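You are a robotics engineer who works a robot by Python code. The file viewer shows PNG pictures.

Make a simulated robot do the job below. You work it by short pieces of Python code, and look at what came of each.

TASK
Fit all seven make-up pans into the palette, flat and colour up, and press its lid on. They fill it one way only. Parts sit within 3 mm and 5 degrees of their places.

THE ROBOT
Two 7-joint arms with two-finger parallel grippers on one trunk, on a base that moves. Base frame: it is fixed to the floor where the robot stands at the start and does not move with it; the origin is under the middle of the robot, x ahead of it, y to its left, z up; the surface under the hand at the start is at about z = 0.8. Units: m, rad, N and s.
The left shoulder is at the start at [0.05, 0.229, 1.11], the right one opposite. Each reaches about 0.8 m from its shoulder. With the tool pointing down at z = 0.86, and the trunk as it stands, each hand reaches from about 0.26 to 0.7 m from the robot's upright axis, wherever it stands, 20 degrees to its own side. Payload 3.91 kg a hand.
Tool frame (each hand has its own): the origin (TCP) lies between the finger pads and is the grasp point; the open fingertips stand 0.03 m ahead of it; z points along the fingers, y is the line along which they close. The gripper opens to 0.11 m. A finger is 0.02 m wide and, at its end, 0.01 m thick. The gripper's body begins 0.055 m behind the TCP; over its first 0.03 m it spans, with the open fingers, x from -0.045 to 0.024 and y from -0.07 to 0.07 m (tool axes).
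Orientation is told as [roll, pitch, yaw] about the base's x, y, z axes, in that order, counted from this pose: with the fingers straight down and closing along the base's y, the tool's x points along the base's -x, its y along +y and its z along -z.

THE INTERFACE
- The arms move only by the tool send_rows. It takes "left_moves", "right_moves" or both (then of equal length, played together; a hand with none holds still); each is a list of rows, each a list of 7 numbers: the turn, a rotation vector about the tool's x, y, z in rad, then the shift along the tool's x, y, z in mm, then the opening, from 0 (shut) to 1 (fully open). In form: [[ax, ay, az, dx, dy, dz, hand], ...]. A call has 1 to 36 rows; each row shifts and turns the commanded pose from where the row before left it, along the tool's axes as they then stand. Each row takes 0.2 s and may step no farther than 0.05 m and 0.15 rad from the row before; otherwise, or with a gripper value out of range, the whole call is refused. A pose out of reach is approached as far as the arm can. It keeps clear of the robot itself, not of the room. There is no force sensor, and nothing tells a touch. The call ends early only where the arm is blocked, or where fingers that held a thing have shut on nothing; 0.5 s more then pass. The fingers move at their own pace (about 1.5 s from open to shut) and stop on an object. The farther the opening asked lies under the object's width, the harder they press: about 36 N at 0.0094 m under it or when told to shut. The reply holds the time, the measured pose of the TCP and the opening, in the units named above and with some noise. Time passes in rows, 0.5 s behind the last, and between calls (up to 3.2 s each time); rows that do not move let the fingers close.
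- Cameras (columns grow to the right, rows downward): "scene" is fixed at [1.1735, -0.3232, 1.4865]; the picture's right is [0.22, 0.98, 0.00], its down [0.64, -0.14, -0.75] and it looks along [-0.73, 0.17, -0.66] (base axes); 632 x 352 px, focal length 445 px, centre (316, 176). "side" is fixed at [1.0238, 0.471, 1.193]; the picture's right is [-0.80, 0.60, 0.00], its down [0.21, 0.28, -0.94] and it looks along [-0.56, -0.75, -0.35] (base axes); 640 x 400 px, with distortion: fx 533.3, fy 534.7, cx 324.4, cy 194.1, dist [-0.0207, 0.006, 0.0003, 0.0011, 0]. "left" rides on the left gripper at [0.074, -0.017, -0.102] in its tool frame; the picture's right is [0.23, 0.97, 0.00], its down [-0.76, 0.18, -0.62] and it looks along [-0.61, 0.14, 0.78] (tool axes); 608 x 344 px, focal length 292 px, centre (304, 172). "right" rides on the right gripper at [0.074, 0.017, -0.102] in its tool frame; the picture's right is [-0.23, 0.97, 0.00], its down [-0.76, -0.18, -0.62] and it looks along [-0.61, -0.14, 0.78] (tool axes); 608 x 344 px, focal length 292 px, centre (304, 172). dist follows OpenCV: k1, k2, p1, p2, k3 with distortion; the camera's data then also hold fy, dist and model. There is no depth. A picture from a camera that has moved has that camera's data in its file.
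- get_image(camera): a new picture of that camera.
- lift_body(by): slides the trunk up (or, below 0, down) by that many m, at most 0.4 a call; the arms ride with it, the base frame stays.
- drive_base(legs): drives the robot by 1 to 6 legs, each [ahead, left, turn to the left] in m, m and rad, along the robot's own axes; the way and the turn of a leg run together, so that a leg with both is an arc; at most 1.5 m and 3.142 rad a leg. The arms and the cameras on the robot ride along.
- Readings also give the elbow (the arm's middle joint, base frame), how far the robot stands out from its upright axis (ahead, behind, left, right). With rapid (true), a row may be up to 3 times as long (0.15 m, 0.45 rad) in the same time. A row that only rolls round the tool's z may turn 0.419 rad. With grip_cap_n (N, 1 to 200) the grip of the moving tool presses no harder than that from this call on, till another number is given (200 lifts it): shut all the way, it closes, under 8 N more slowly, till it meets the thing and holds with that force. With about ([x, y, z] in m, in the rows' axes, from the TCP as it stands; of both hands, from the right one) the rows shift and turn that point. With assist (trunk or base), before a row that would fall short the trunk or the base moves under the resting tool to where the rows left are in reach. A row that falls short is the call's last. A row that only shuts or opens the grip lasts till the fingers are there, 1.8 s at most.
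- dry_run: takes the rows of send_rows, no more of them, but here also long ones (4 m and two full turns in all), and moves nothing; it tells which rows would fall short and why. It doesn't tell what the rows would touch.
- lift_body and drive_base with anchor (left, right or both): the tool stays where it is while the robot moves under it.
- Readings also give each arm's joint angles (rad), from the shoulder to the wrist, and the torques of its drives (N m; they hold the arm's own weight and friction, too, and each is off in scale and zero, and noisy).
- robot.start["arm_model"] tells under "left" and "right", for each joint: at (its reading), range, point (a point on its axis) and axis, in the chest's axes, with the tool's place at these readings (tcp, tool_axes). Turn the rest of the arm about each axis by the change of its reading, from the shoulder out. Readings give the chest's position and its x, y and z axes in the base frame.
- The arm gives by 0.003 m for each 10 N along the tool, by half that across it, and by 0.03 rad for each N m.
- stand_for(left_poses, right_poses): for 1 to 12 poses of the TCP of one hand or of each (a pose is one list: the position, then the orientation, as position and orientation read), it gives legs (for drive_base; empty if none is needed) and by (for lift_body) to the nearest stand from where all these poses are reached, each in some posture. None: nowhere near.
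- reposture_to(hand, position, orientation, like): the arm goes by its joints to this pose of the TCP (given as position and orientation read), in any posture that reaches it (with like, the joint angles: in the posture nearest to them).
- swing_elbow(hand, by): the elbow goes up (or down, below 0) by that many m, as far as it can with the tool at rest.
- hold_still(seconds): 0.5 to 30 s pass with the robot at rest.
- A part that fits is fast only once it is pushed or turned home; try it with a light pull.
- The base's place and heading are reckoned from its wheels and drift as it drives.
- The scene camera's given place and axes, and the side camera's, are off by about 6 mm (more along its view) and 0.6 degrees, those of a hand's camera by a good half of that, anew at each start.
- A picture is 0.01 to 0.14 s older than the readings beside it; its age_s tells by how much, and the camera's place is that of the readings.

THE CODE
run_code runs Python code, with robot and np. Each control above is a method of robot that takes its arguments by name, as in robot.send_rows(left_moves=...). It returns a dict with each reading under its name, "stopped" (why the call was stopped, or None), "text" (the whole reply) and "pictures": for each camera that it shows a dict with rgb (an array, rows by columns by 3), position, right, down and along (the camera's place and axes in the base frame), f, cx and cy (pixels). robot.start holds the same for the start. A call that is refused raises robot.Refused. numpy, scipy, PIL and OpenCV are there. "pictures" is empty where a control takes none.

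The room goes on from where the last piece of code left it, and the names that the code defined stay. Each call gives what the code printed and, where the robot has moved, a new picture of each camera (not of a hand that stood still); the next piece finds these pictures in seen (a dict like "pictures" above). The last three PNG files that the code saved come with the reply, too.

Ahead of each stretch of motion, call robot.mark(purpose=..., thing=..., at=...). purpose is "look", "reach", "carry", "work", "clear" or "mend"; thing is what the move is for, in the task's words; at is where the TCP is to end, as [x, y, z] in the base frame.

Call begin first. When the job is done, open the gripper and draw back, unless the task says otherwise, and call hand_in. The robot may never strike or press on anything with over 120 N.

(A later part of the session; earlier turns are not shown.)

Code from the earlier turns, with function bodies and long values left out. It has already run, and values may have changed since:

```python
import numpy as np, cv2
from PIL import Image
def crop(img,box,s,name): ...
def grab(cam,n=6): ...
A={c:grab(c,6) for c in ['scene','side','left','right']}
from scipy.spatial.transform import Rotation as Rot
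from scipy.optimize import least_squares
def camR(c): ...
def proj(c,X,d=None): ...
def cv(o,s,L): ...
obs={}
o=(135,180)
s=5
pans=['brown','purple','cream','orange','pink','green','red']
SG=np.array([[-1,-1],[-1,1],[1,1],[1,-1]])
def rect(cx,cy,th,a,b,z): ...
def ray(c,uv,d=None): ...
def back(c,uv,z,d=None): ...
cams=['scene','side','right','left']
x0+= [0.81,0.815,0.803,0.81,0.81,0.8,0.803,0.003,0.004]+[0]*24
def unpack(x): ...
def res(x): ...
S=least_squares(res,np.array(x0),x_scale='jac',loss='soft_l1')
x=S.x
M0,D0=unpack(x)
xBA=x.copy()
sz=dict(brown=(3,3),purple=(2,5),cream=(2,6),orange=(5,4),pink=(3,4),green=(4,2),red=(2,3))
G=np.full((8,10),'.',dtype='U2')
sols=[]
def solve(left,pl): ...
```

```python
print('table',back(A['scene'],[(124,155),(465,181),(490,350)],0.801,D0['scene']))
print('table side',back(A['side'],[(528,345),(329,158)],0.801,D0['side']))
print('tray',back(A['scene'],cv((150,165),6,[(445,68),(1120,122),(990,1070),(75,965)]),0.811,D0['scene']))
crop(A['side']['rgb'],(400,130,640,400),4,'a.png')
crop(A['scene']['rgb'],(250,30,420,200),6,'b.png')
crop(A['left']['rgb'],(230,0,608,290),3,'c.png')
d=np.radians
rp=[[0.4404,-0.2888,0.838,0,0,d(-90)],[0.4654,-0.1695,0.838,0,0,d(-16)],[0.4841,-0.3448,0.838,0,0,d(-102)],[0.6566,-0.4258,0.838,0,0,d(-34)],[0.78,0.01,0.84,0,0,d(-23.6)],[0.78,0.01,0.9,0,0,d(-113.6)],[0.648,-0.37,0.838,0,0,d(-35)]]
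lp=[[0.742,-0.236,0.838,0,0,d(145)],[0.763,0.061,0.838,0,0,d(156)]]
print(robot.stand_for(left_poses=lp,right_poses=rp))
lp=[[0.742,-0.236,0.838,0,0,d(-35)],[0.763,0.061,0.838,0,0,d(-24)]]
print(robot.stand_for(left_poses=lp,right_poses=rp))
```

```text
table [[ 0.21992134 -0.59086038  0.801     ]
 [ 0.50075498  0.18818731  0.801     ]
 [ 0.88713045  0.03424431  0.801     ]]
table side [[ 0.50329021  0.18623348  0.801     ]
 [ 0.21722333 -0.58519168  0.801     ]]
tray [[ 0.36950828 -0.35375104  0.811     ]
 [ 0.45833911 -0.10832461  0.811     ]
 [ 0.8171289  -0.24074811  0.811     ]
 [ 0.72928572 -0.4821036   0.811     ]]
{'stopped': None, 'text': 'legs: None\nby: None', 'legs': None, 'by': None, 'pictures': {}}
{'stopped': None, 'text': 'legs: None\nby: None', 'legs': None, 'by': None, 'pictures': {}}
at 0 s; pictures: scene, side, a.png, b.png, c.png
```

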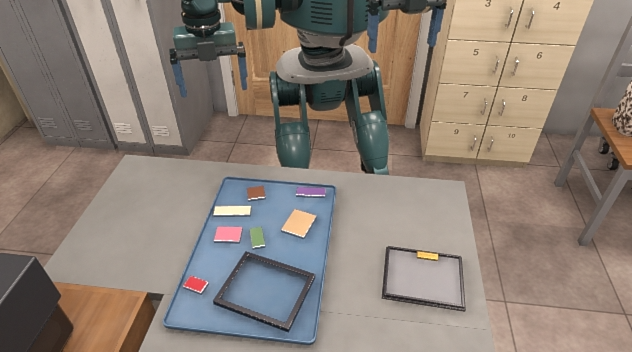

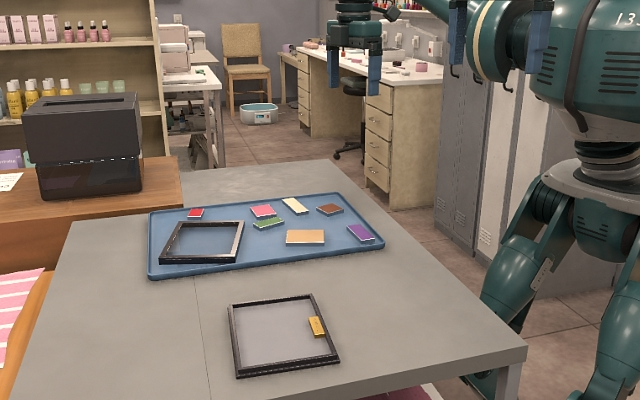

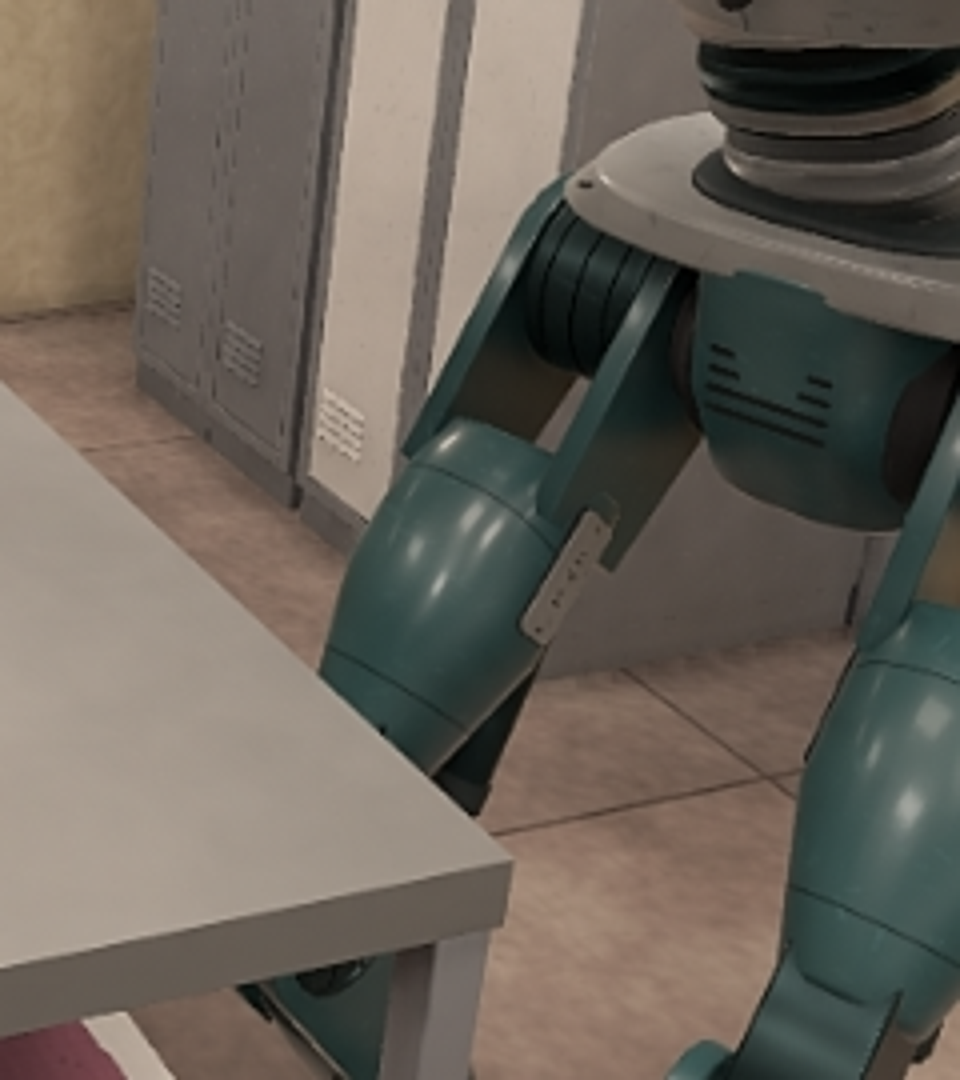

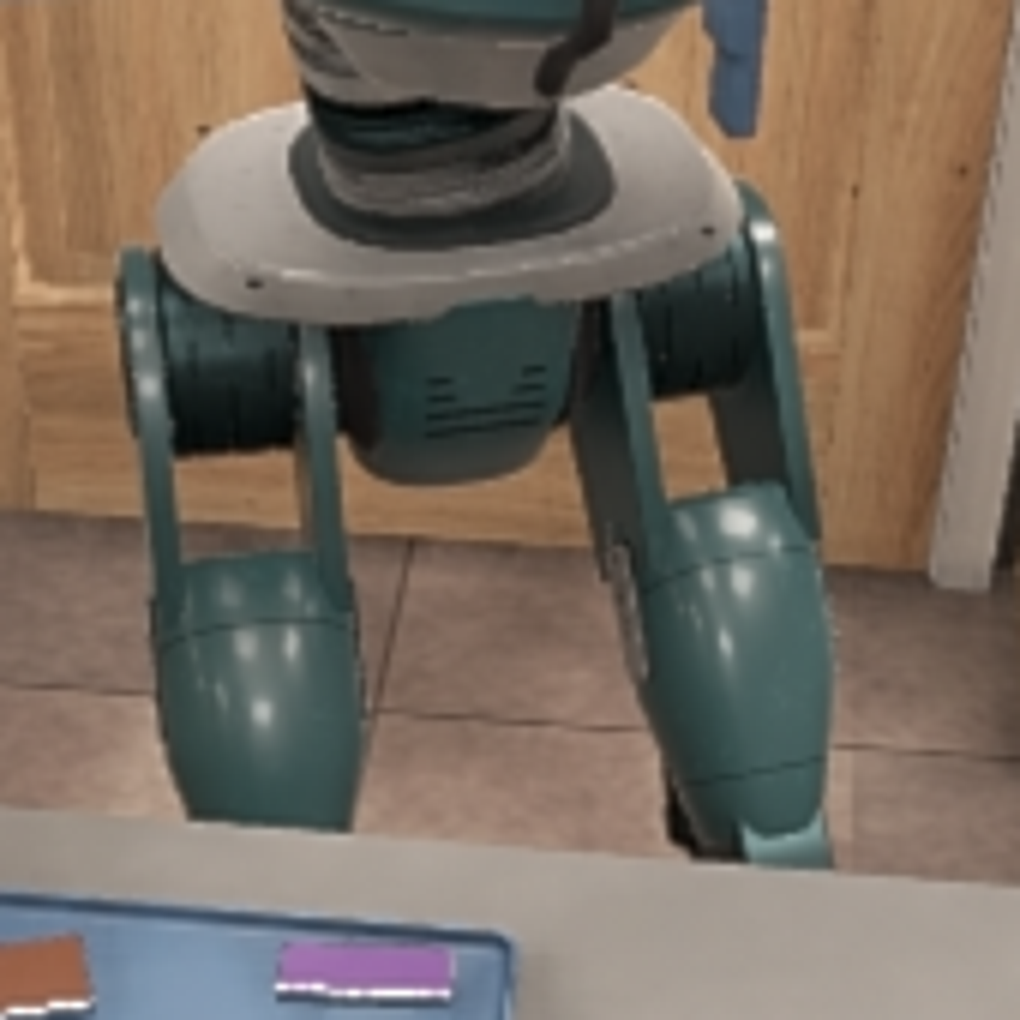

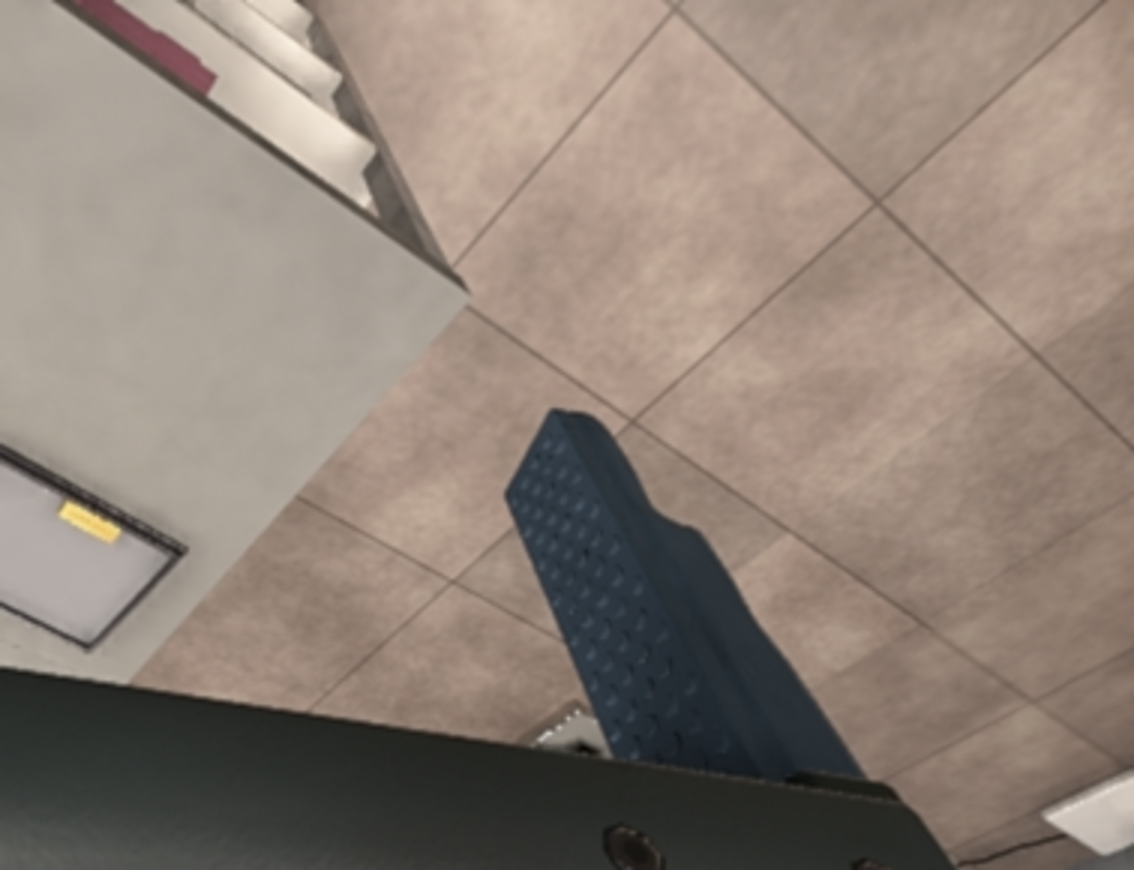

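```python
def backpl(c,uv,n,dd,d=None):
    p,v=ray(c,uv,d); n=np.array(n,float); return p+v*((dd-p@n)/(v@n))[:,None]
for y in(-0.11,-0.15,-0.19): print('Rknee',backpl(A['side'],[(460,377),(481,298),(492,398),(542,175)],[0,1,0],y,D0['side']).round(3).tolist())
print('Lknee',backpl(A['side'],[(567,398)],[0,1,0],0.11,D0['side']))
nv=np.array([0.342,0.94,0]); nu=np.array([0.94,-0.342,0]); sv=np.array([0.502,0.187,0])@nv
for ins in (0.01,0.03,0.05):
    X=backpl(A['left'],[(355,50),(351,67),(343,25),(333,6)],nv,sv-ins,D0['left']); print(ins,np.c_[X@nu,X[:,2]].round(3).tolist())
AM=robot.start['arm_model']
def fk(h,q,full=False):
    m=AM[h]; R=np.eye(3); t=np.zeros(3); pts=[];axs=[]
    for i in range(7):
        a=np.array(m['axis'][i]);a=a/np.linalg.norm(a); p=np.array(m['point'][i])
        pts.append(R@p+t); axs.append(R@a)
        Ri=Rot.from_rotvec(a*(q[i]-m['at'][i])).as_matrix()
        t=R@(p-Ri@p)+t; R=R@Ri
    P_=R@np.array(m['tcp'])+t; RR=R@np.array(m['tool_axes']).T
    return (P_,RR,np.array(pts),np.array(axs)) if full else (P_,RR)
R0=np.diag([-1.,1,-1])
def Rof(o): return Rot.from_euler('xyz',o).as_matrix()@R0
m=AM['right'];pt=np.array(m['point'])
print('upper',np.linalg.norm(pt[3]-pt[1]),'fore',np.linalg.norm(pt[5]-pt[3]))
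q=np.array(m['at']);
for e in (0.035,0.3,0.6,1.0):
    q[3]=e;_,_,pp,_=fk('right',q,True);print(e,np.linalg.norm(pp[5]-pp[1]))
for p in rp: print(p,robot.stand_for(right_poses=[p])['text'].replace('\n',' '))
print(robot.stand_for(right_poses=rp)['text'])
for p in [[0.742,-0.236,0.838,0,0,d(145)],[0.763,0.061,0.838,0,0,d(156)],[0.742,-0.236,0.838,0,0,d(-35)],[0.763,0.061,0.838,0,0,d(-24)],[0.763,0.061,0.838,0,0,d(66)]]:
    print(p,robot.stand_for(left_poses=[p])['text'].replace('\n',' '))
crop(A['right']['rgb'],(380,0,608,60),5,'a.png')
```

```text
Rknee [[0.222, -0.11, 0.42], [0.179, -0.11, 0.602], [0.088, -0.11, 0.292], [0.013, -0.11, 0.839]]
Rknee [[0.167, -0.15, 0.367], [0.121, -0.15, 0.561], [0.023, -0.15, 0.23], [-0.057, -0.15, 0.815]]
Rknee [[0.112, -0.19, 0.313], [0.063, -0.19, 0.52], [-0.041, -0.19, 0.167], [-0.127, -0.19, 0.79]]
Lknee [[0.19799287 0.11       0.5046276 ]]
0.01 [[0.418, 0.522], [0.444, 0.576], [0.419, 0.263], [0.424, -0.085]]
0.03 [[0.408, 0.59], [0.431, 0.638], [0.409, 0.355], [0.413, 0.04]]
0.05 [[0.399, 0.657], [0.419, 0.7], [0.399, 0.447], [0.403, 0.165]]
upper 0.3106901672084265 fore 0.30071064164741496
0.035 0.6107004668044979
0.3 0.6092134434646472
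0.6 0.594653882836854
1.0 0.554573503756606
[0.4404, -0.2888, 0.838, 0, 0, np.float64(-1.5707963267948966)] legs: [] by: 0.0
[0.4654, -0.1695, 0.838, 0, 0, np.float64(-0.2792526803190927)] legs: [] by: 0.0
[0.4841, -0.3448, 0.838, 0, 0, np.float64(-1.7802358370342162)] legs: [] by: 0.0
[0.6566, -0.4258, 0.838, 0, 0, np.float64(-0.5934119456780721)] legs: [[0.075, -0.075, 0.0], [0.0, 0.0, 0.524]] by: 0.0
[0.78, 0.01, 0.84, 0, 0, np.float64(-0.4118977034706618)] legs: [[0.15, 0.15, 0.0], [0.0, 0.0, 0.524]] by: 0.0
[0.78, 0.01, 0.9, 0, 0, np.float64(-1.9826940302655582)] legs: [[0.15, 0.15, 0.0], [0.0, 0.0, 0.524]] by: 0.0
[0.648, -0.37, 0.838, 0, 0, np.float64(-0.6108652381980153)] legs: [[0.075, -0.075, 0.0], [0.0, 0.0, 0.262]] by: 0.0
legs: [[0.15, 0.15, 0.0], [0.0, 0.0, 0.524]]
by: 0.0
[0.742, -0.236, 0.838, 0, 0, np.float64(2.530727415391778)] legs: [[0.075, -0.075, 0.0], [0.0, 0.0, -1.047]] by: -0.1
[0.763, 0.061, 0.838, 0, 0, np.float64(2.722713633111154)] legs: [[0.075, 0.0, 0.0], [0.0, 0.0, -1.047]] by: 0.0
[0.742, -0.236, 0.838, 0, 0, np.float64(-0.6108652381980153)] legs: [[0.075, -0.075, 0.0], [0.0, 0.0, -1.047]] by: -0.1
[0.763, 0.061, 0.838, 0, 0, np.float64(-0.4188790204786391)] legs: [[0.075, 0.0, 0.0], [0.0, 0.0, -1.047]] by: 0.0
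[0.763, 0.061, 0.838, 0, 0, np.float64(1.1519173063162575)] legs: [[0.075, 0.0, 0.0], [0.0, 0.0, -1.047]] by: 0.0
at 0 s; pictures: scene, side, a.png
```

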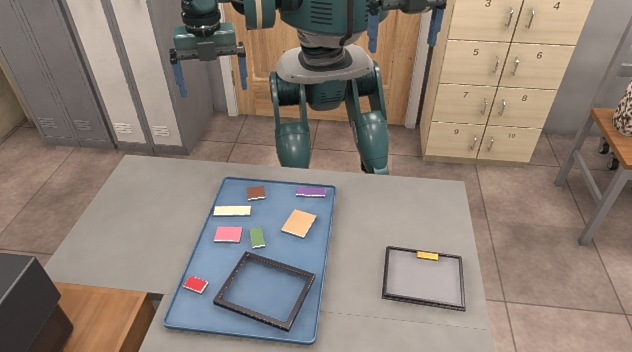

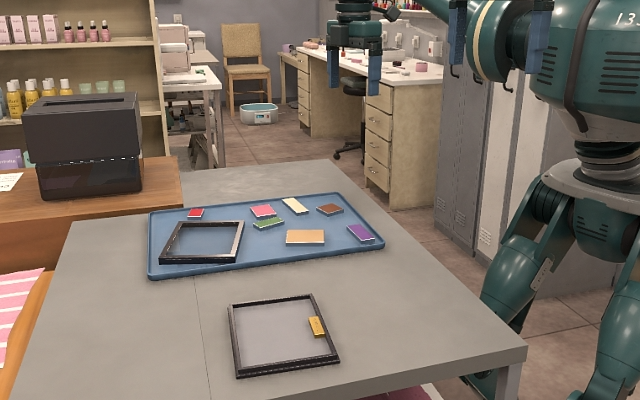

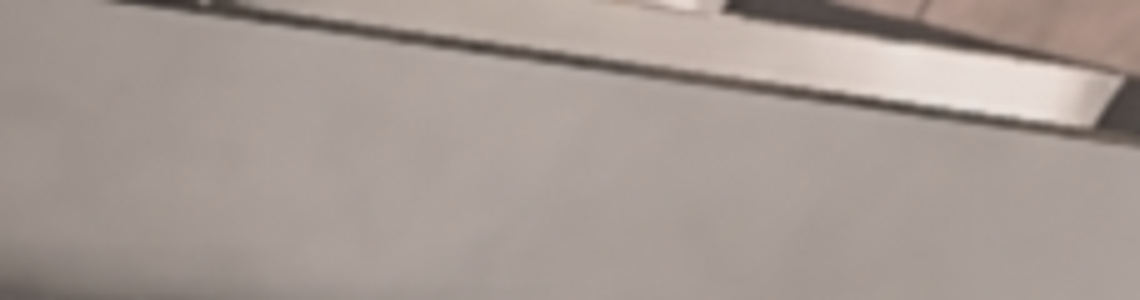

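```python
def orth(M):
    u,s,vt=np.linalg.svd(np.array(M,float)); return u@vt
# nominal hand cameras in the tool frame
for h in('right','left'):
    R=Rof(robot.start[h+'_orientation']);p=np.array(robot.start[h+'_position'])
    print(h,(A[h]['position']-p)@R,(camR(A[h])@R).round(4))
def toolcam(h):
    s=1 if h=='right' else -1
    R=orth([[-0.2262*s,0.974,0],[-0.762,-0.177*s,-0.6227],[-0.6066,-0.1408*s,0.7825]])
    return dict(position=np.array([0.074,0.017*s,-0.102]),right=R[0],down=R[1],along=R[2],f=292.1,cx=304.,cy=172.)
TC={h:toolcam(h) for h in('right','left')}
from PIL import ImageDraw
def show(img,box,s,name,polys=(),pts=()):
    x0,y0,x1,y1=box
    im=Image.fromarray(np.clip(np.asarray(img),0,255).astype(np.uint8)).crop(box).resize((int((x1-x0)*s),int((y1-y0)*s)),Image.BICUBIC)
    dr=ImageDraw.Draw(im)
    for P_,col in polys:
        q=[((u-x0)*s,(v-y0)*s) for u,v in P_]; dr.line(q+q[:1],fill=col,width=1)
    for P_,col in pts:
        for u,v in P_: dr.ellipse([(u-x0)*s-1.5,(v-y0)*s-1.5,(u-x0)*s+1.5,(v-y0)*s+1.5],fill=col)
    if name: im.save(name)
    return im
def pad(sg,w): return np.array([[0.01,sg*w/2,0.03],[-0.01,sg*w/2,0.03],[-0.01,sg*w/2,0.0],[0.01,sg*w/2,0.0]])
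g=255*(A['right']['rgb']/255)**0.55
show(g,(140,115,220,195),12,'a.png',[(proj(TC['right'],pad(-1,0.11)),'red')])
show(g,(405,60,485,140),12,'b.png',[(proj(TC['right'],pad(1,0.11)),'red')])
def tri(L):
    M=np.zeros((3,3));b=np.zeros(3)
    for c,uv,dd in L:
        p,v=ray(c,uv,dd);v=v[0]/np.linalg.norm(v[0]);Q=np.eye(3)-np.outer(v,v);M+=Q;b+=Q@p
    return np.linalg.solve(M,b)
print(tri([(A['scene'],(293,150),D0['scene']),(A['side'],(511,280),D0['side'])]))
print(tri([(A['scene'],(381,170),D0['scene']),(A['side'],(610,378),D0['side'])]))
```

```text
right [ 0.07428273  0.01657526 -0.10085781] [[-0.2267  0.974   0.0012]
 [-0.7626 -0.1768 -0.6223]
 [-0.6059 -0.142   0.7828]]
left [ 0.07733925 -0.01964755 -0.1021804 ] [[ 2.259e-01  9.742e-01  2.000e-04]
 [-7.622e-01  1.768e-01 -6.227e-01]
 [-6.067e-01  1.405e-01  7.824e-01]]
[ 0.03010587 -0.13544629  0.58665298]
[0.11910477 0.14379556 0.53005529]
at 0 s; pictures: a.png, b.png
```

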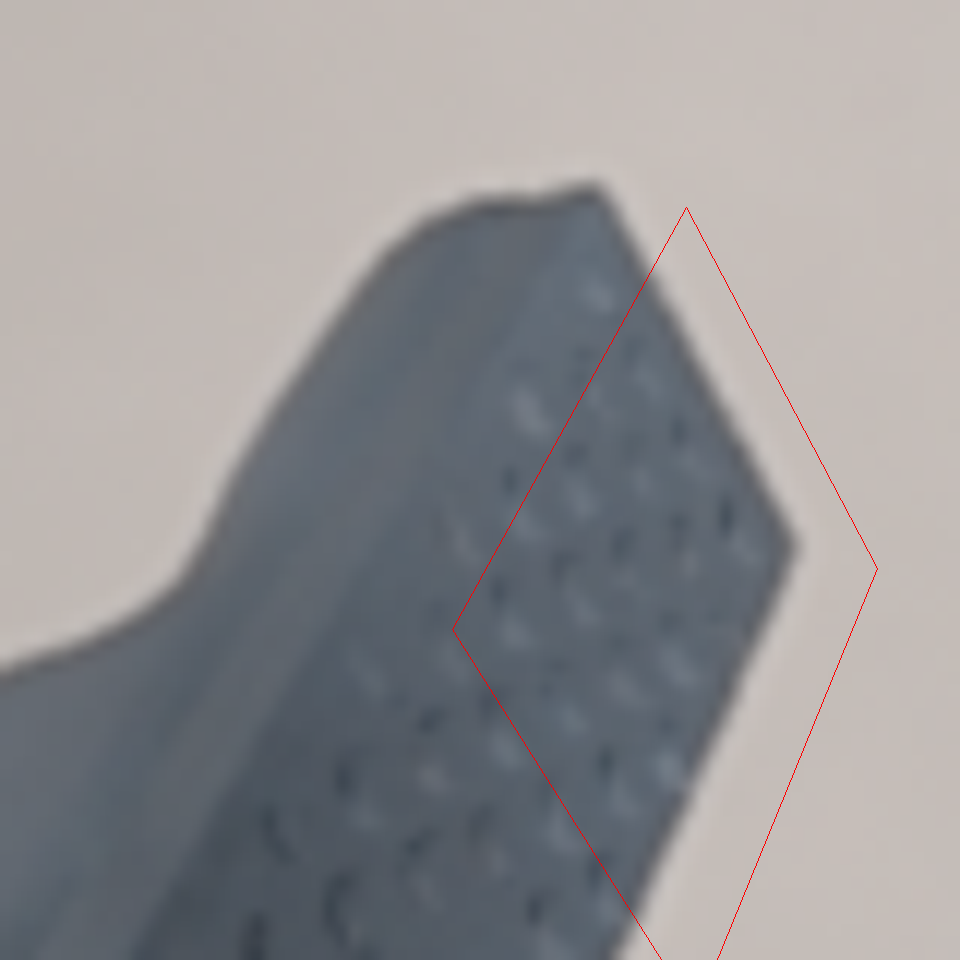

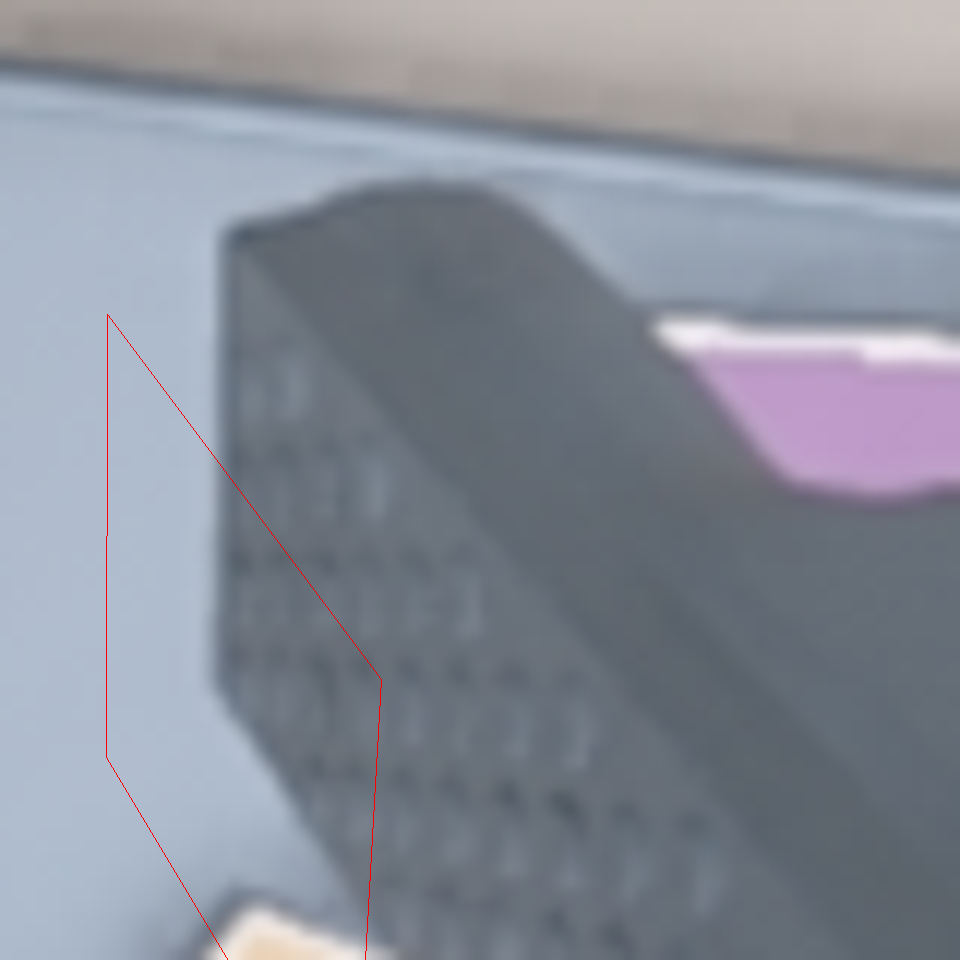

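```python
robot.mark(purpose="reach",thing="cream make-up pan",at=[0.484,-0.345,0.838])
r=robot.drive_base(legs=[[0.137,0.122,0.21]])
print(r['text'])
rD=r
```

```text
t: 2.0
left_position: [0.5221, 0.2492, 1.1325]
left_orientation: [0.0, 0.0, 0.216]
left_gripper_width: 0.1102
left_joint angles: [1.981, 0.295, -1.417, 1.527, -1.176, 1.845, -1.824]
left_joint torques: [9.03, 0.15, 7.1, -1.51, -0.03, -0.36, -0.2]
left_elbow: [0.3745, 0.4973, 1.2351]
right_position: [0.5327, -0.1245, 1.0474]
right_orientation: [-0.001, 0.0, 0.216]
right_gripper_width: 0.1101
right_joint angles: [-0.19, 2.026, 0.401, 2.087, -1.093, 1.504, -2.505]
right_joint torques: [7.13, 7.61, 5.49, -2.8, -0.01, 0.05, 0.0]
right_elbow: [0.3195, -0.3394, 1.2487]
trunk travel left (down, up): [-0.33, 0.173]
robot x, y, heading: [0.1206, 0.1304, 0.215]
stands out: [0.461, 0.295, 0.362, 0.577]
chest position: [0.1198, 0.1326, 1.1098]
chest axes: [[0.9769, 0.2136, -0.0002], [-0.2136, 0.9769, -0.0002], [0.0001, 0.0002, 1.0]]
at 2 s; pictures: scene, right, left, side
```

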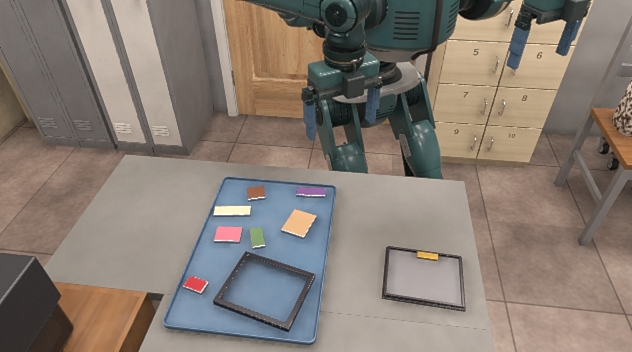

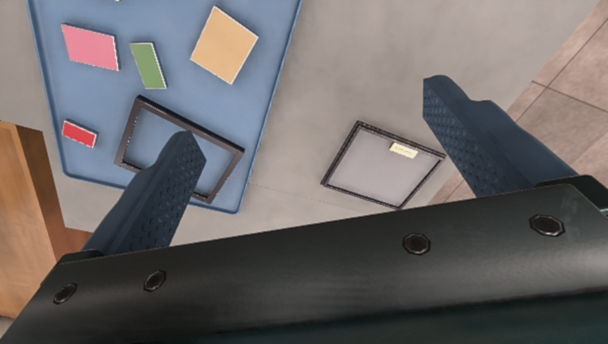

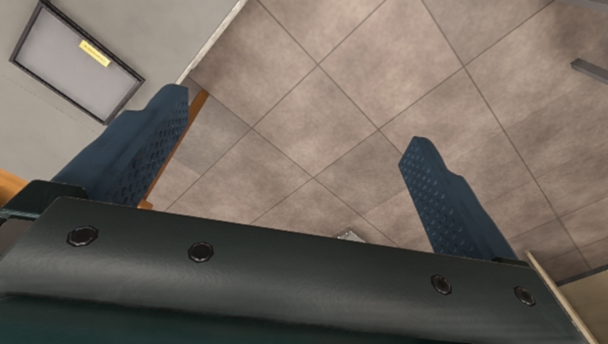

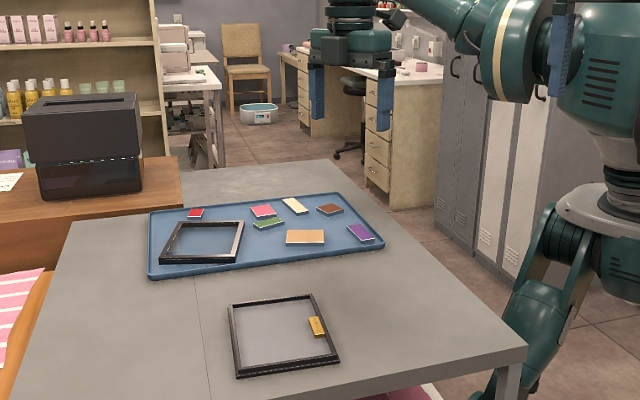

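```python
B={c:grab(c,5) for c in cams}
for h in('right','left'):
    R=Rof(rD[h+'_orientation']);p=np.array(rD[h+'_position'])
    print(h,(B[h]['position']-p)@R,(rD['pictures'][h]['position']-p)@R,(seen[h]['position']-p)@R)
show(B['right']['rgb'],(40,0,460,220),4,'a.png',[(proj(B['right'],M0[k],D0['right']),'lime') for k in M0])
show(B['left']['rgb'],(0,0,160,135),8,'b.png',[(proj(B['left'],M0[k],D0['left']),'lime') for k in ['gold','wall']])
R=Rof(rD['right_orientation']);p=np.array(rD['right_position'])
show(B['side']['rgb'],(300,50,410,140),12,'c.png',[(proj(B['side'],pad(sg,0.11)@R.T+p,D0['side']),'red') for sg in(-1,1)])
```

```text
Traceback (most recent call last):
  File "code9", line 5, in <module>
    print(h,(B[h]['position']-p)@R,(rD['pictures'][h]['position']-p)@R,(seen[h]['position']-p)@R)
                                    ~~~~~~~~~~~~~~^^^
KeyError: 'right'
at 2 s; pictures: none, as the robot has not moved
```

```python
for h in('right','left'):
    R=Rof(rD[h+'_orientation']);p=np.array(rD[h+'_position'])
    print(h,(B[h]['position']-p)@R,(seen[h]['position']-p)@R)
show(B['right']['rgb'],(40,0,460,220),4,'a.png',[(proj(B['right'],M0[k],D0['right']),'lime') for k in M0])
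show(B['left']['rgb'],(0,0,160,135),8,'b.png',[(proj(B['left'],M0[k],D0['left']),'lime') for k in ['gold','wall']])
R=Rof(rD['right_orientation']);p=np.array(rD['right_position'])
show(B['side']['rgb'],(300,50,410,140),12,'c.png',[(proj(B['side'],pad(sg,0.11)@R.T+p,D0['side']),'red') for sg in(-1,1)])
```

```text
right [ 0.07407198  0.01646063 -0.09961651] [ 0.07407198  0.01646063 -0.09961651]
left [ 0.07634414 -0.0180572  -0.1012    ] [ 0.07634414 -0.0180572  -0.1012    ]
at 2 s; pictures: a.png, b.png, c.png
```

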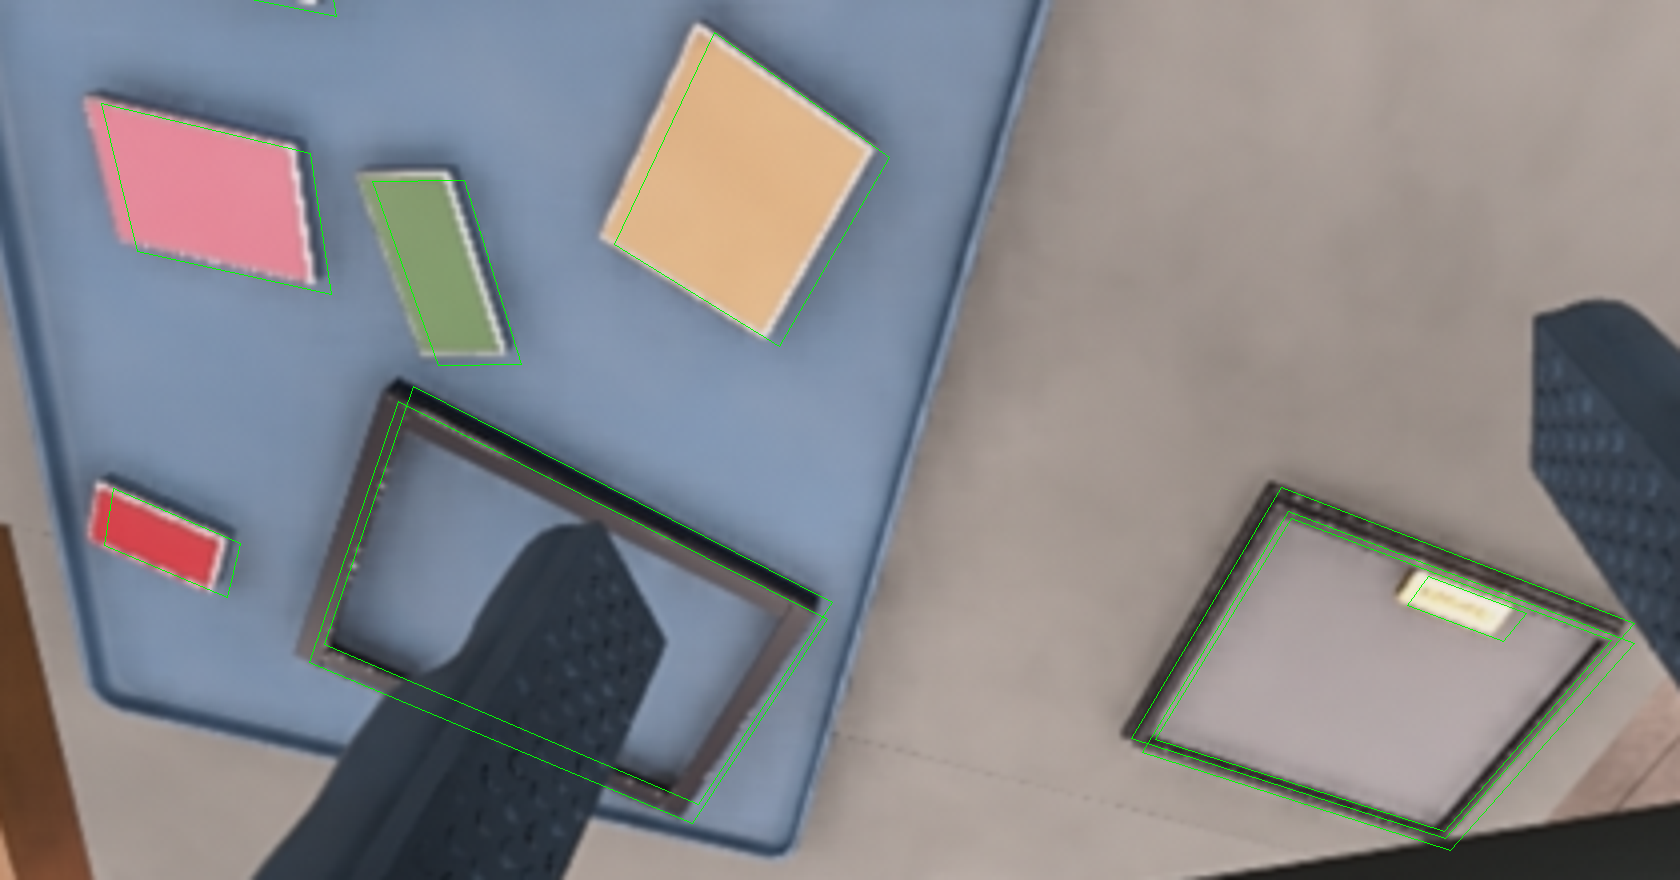

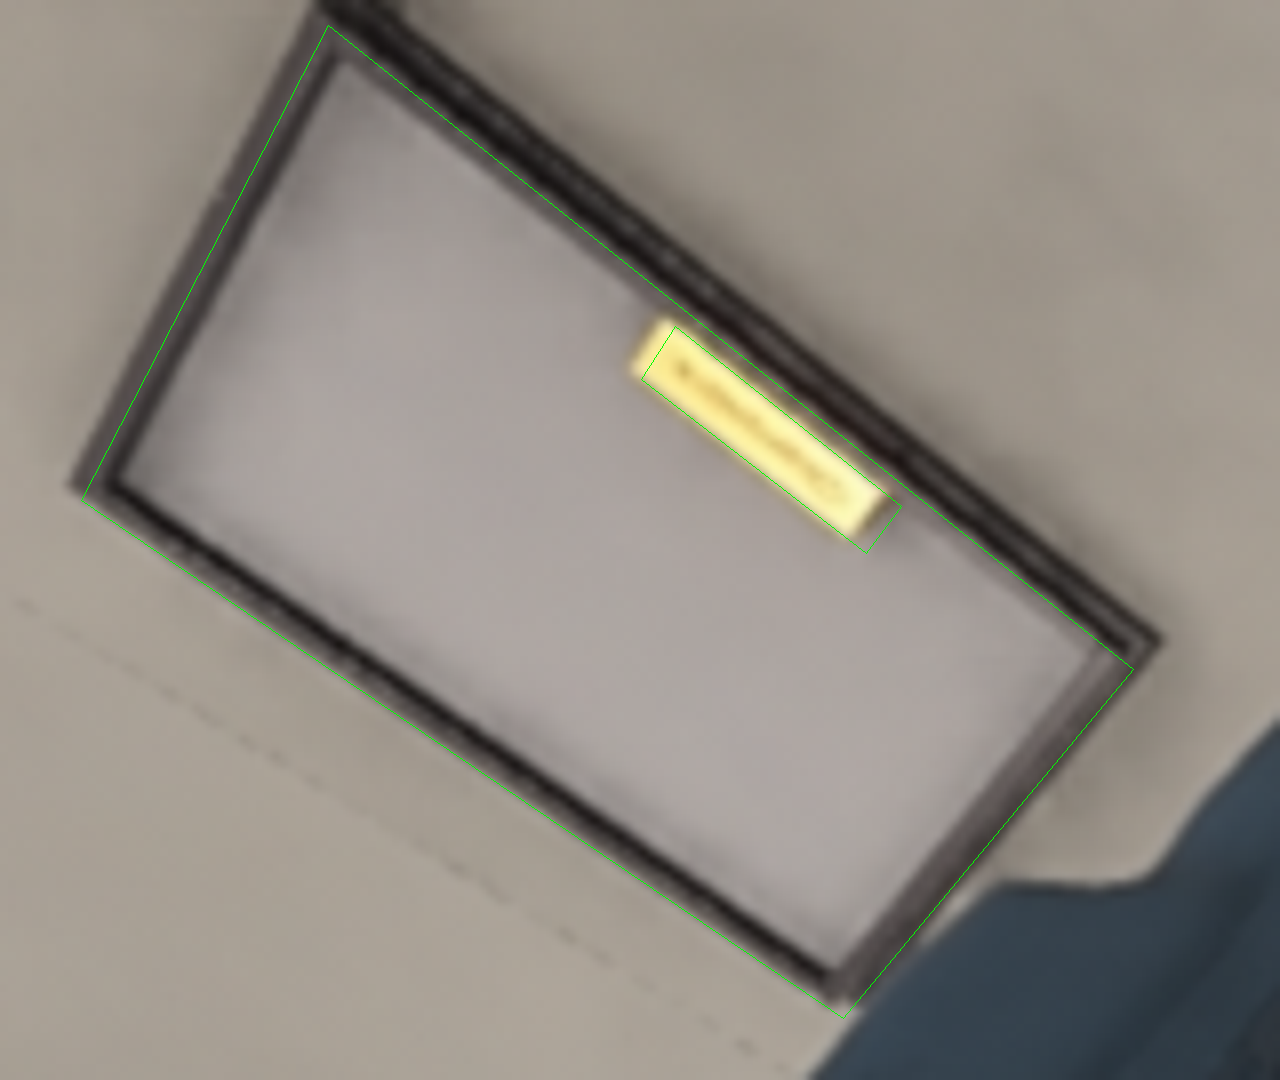

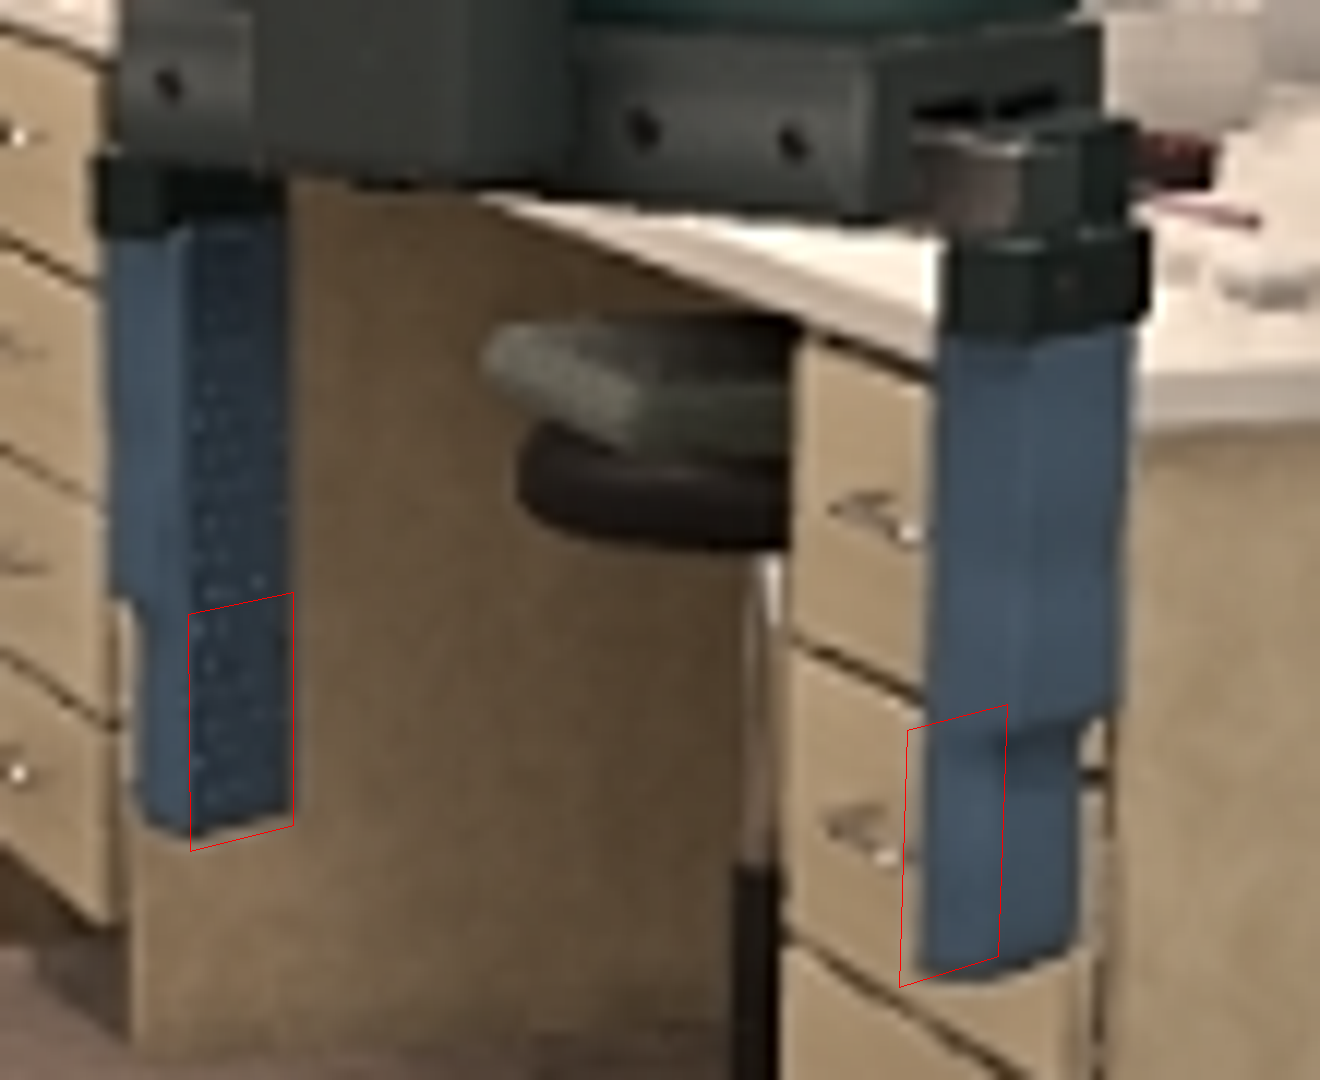

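```python
from scipy.spatial.transform import Slerp
def Ry(yaw,pitch=0,roll=0): return Rof([roll,pitch,yaw])
cmd={'right':dict(p=np.array([0.5325,-0.1245,1.0470]),yaw=0.2155,R=Ry(0.2155),g=1.0),
     'left':dict(p=np.array([0.5215,0.2490,1.1322]),yaw=0.2155,R=Ry(0.2155),g=1.0)}
def torows(c,poses):
    rows=[];p,R=c['p'],c['R']
    for P_,R_,g in poses:
        rows.append(list(Rot.from_matrix(R.T@R_).as_rotvec())+list(1000*R.T@(P_-p))+[float(np.clip(g,0,1))]);p,R=P_,R_
    return [[float(v) for v in r] for r in rows]
def ease(n,a=0.25):
    t=np.arange(1,n+1)/n; v=1/(1-a)
    return np.where(t<a,v*t*t/(2*a),np.where(t>1-a,1-v*(1-t)**2/(2*a),v*(t-a/2)))
def sstep(s,a,b):
    x=np.clip((s-a)/(b-a),0,1); k=0.2; v=1/(1-k)
    return np.where(x<k,v*x*x/(2*k),np.where(x>1-k,1-v*(1-x)**2/(2*k),v*(x-k/2)))
def arc(c,p1,yaw1,g1,up0=0.0,up1=0.0,vmax=0.04,nmin=3,g_from=0.2):
    """flowing path: leaves upward by up0, arrives from above by up1 (Bezier), turning and opening on the way"""
    p0=c['p'];p1=np.array(p1,float);Z=np.array([0,0,1.])
    C=[p0,p0+Z*up0*0.5,p0+Z*up0,p1+Z*up1,p1+Z*up1*0.5,p1]
    from math import comb
    for n in range(nmin,37):
        S=ease(n,0.15);out=[]
        for s in S:
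            P_=sum(comb(5,i)*s**i*(1-s)**(5-i)*C[i] for i in range(6))
            y=c['yaw']+(yaw1-c['yaw'])*sstep(s,0.10 if up0>0 else 0,0.97)
            out.append((P_,Ry(y),c['g']+(g1-c['g'])*sstep(s,g_from if up0>0 else 0,0.75)))
        r=np.array(torows(c,out))
        if np.linalg.norm(r[:,:3],axis=1).max()<0.147 and np.linalg.norm(r[:,3:6],axis=1).max()<vmax*1000: break
    return out
def line(c,p1,yaw1=None,g1=None,n=3):
    yaw1=c['yaw'] if yaw1 is None else yaw1; g1=c['g'] if g1 is None else g1
    return [(c['p']+(np.array(p1)-c['p'])*s,Ry(c['yaw']+(yaw1-c['yaw'])*s),c['g']+(g1-c['g'])*s) for s in ease(n,0.35)]
def yawof(R,near=0):
    y=np.arctan2(-R[0,1],R[1,1]); return y+2*np.pi*np.round((near-y)/(2*np.pi))
def after(c,poses):
    y=c['yaw']
    for _,R_,_ in poses: y=yawof(R_,y)
    return dict(p=poses[-1][0].copy(),R=poses[-1][1].copy(),g=poses[-1][2],yaw=y)
LOG=[]
def go(poses,h='right',**kw):
    r=robot.send_rows(**{h+'_moves':torows(cmd[h],poses)},**kw)
    cmd[h]=after(cmd[h],poses)
    c=cmd[h];LOG.append((h,dict(c),{k:v for k,v in r.items() if k!='pictures'}))
    print('t',r['t'],'stopped',r['stopped'],'rows',len(poses),'\n cmd',c['p'].round(4),round(np.degrees(c['yaw']),2),'g mm',round(c['g']*110,1),
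      '\n err mm',((np.array(r[h+'_position'])-c['p'])*1000).round(1),'rot mrad',(Rot.from_matrix(Rof(r[h+'_orientation'])@c['R'].T).as_rotvec()*1000).round(1),'width',r[h+'_gripper_width'],
      '\n q',r[h+'_joint angles'],'tau',r[h+'_joint torques'],'chest',r['chest position'])
    return r
def cell(k,pal):
    i,j,a,b=sols[0][k];u=(i+a/2-4)*0.013;v=(j+b/2-5)*0.013;c,s=np.cos(pal[2]),np.sin(pal[2])
    return np.array([pal[0]+c*u-s*v,pal[1]+s*u+c*v])
# drift of the base frame after the drive
o=(40,0);s=4
ob=dict(pink=[(84,96),(297,145),(316,285),(121,242)],green=[(357,173),(450,171),(506,355),(422,355)],orange=[(696,23),(875,148),(766,337),(599,236)],red=[(96,482),(226,537),(213,591),(89,538)],gold=[(1414,570),(1513,606),(1494,634),(1396,598)])
for k in ob: print(k,((back(B['right'],cv(o,s,ob[k]),M0[k][0,2],D0['right'])-M0[k]).mean(0)*1000).round(1))
T1=arc(cmd['right'],[0.4841-0.002,-0.3448-0.004,0.872],d(-101.8),0.042/0.11,0,0.05)
c1=after(cmd['right'],T1)
T2=arc(c1,[*cell('cream',xBA[45:48]),0.85],d(-203.6),0.3,0.05,0.05)
print(len(T1),len(T2))
print(robot.dry_run(right_moves=torows(cmd['right'],T1+T2[1::2]))['text'])
```

```text
pink [-2.4 -3.3  0. ]
green [-2.7 -3.5  0. ]
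orange [-2.5 -3.8  0. ]
red [-2.7 -3.9  0. ]
gold [-3.1 -4.8  0. ]
21 21
every row is in reach
at 2 s; pictures: scene, side
```

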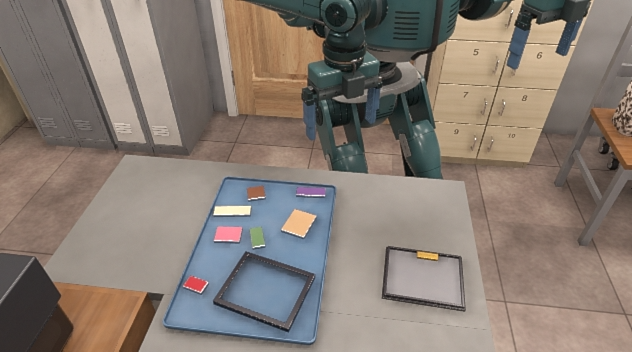

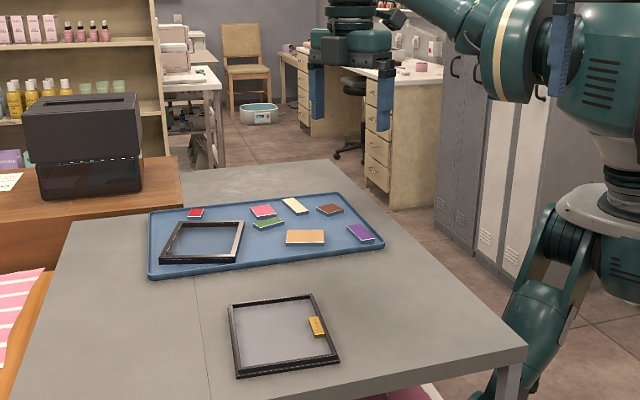

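```python
robot.mark(purpose="reach",thing="cream make-up pan",at=[0.482,-0.349,0.838])
V=[]
def snap(tag,n=4,h='right'):
    g=grab(h,n); V.append(dict(tag=tag,img=g['rgb'],cam=g,cmd=dict(cmd[h]),read=LOG[-1][2] if LOG else None,side=grab('side',3)['rgb'],scene=grab('scene',3)['rgb'])); return V[-1]
r=go(T1)
v=snap('cream_hover')
show(v['img'],(0,0,608,260),3,'a.png')
```

```text
t 6.5 stopped None rows 21 
 cmd [ 0.4821 -0.3488  0.872 ] -101.8 g mm 42.0 
 err mm [0.7 1.3 0.4] rot mrad [4.3 1.1 1.7] width 0.0431 
 q [0.485, 2.042, -1.044, 1.929, -1.299, 0.979, -1.22] tau [2.65, 10.13, 5.15, -1.51, -0.12, -0.04, 0.04] chest [0.1204, 0.1342, 1.1099]
at 7 s; pictures: scene, right, side, a.png
```

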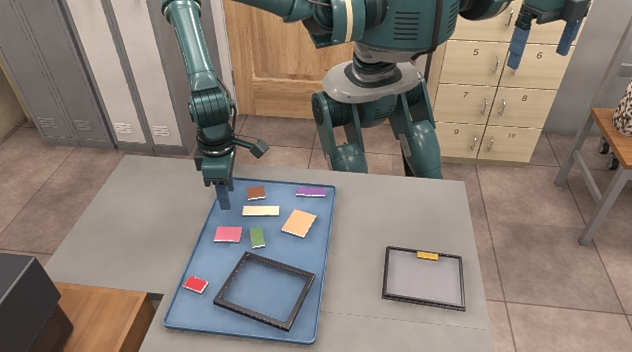

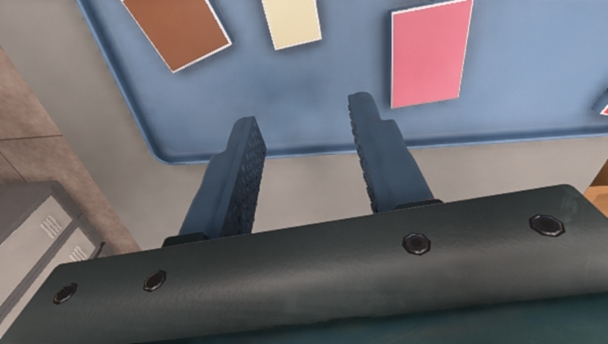

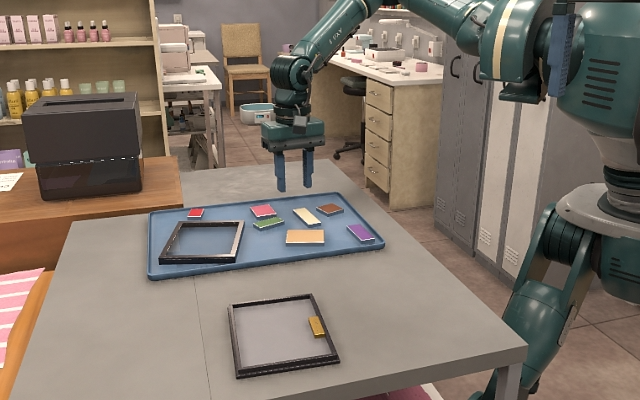

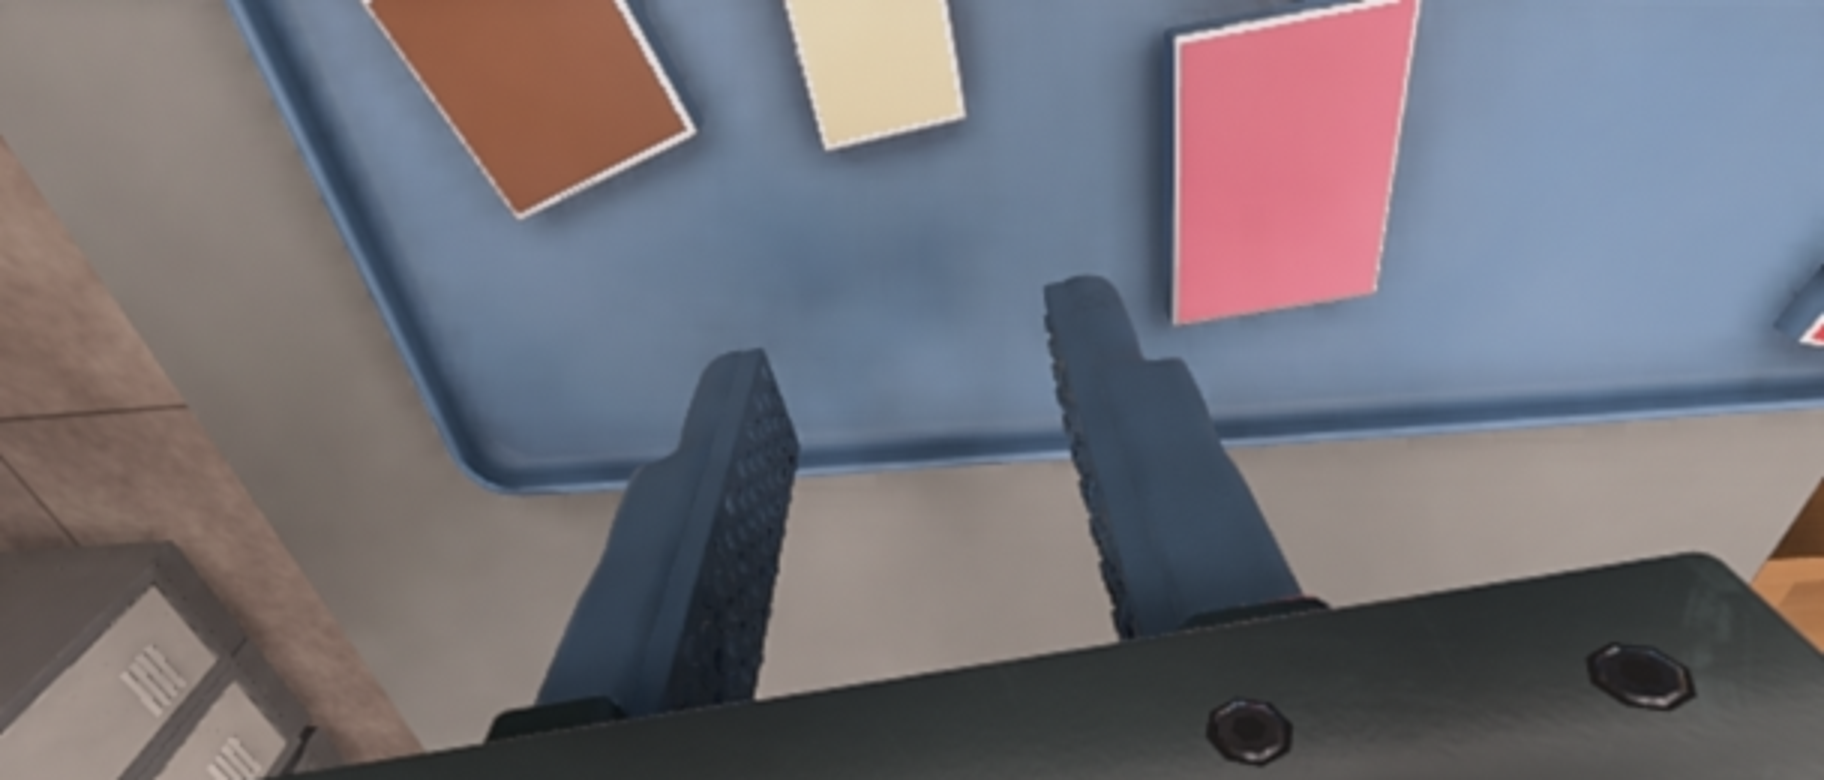

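```python
show(v['scene'],(150,165,490,350),5,'a.png',[(proj(A['scene'],M0[k],D0['scene']),'lime') for k in pans+['lid','wall','gold']])
show(v['side'],(240,140,380,255),10,'b.png',[(proj(A['side'],M0[k],D0['side']),'lime') for k in pans])
show(255*(v['img']/255)**0.7,(200,0,480,170),6,'c.png')
```

```text
at 7 s; pictures: a.png, b.png, c.png
```

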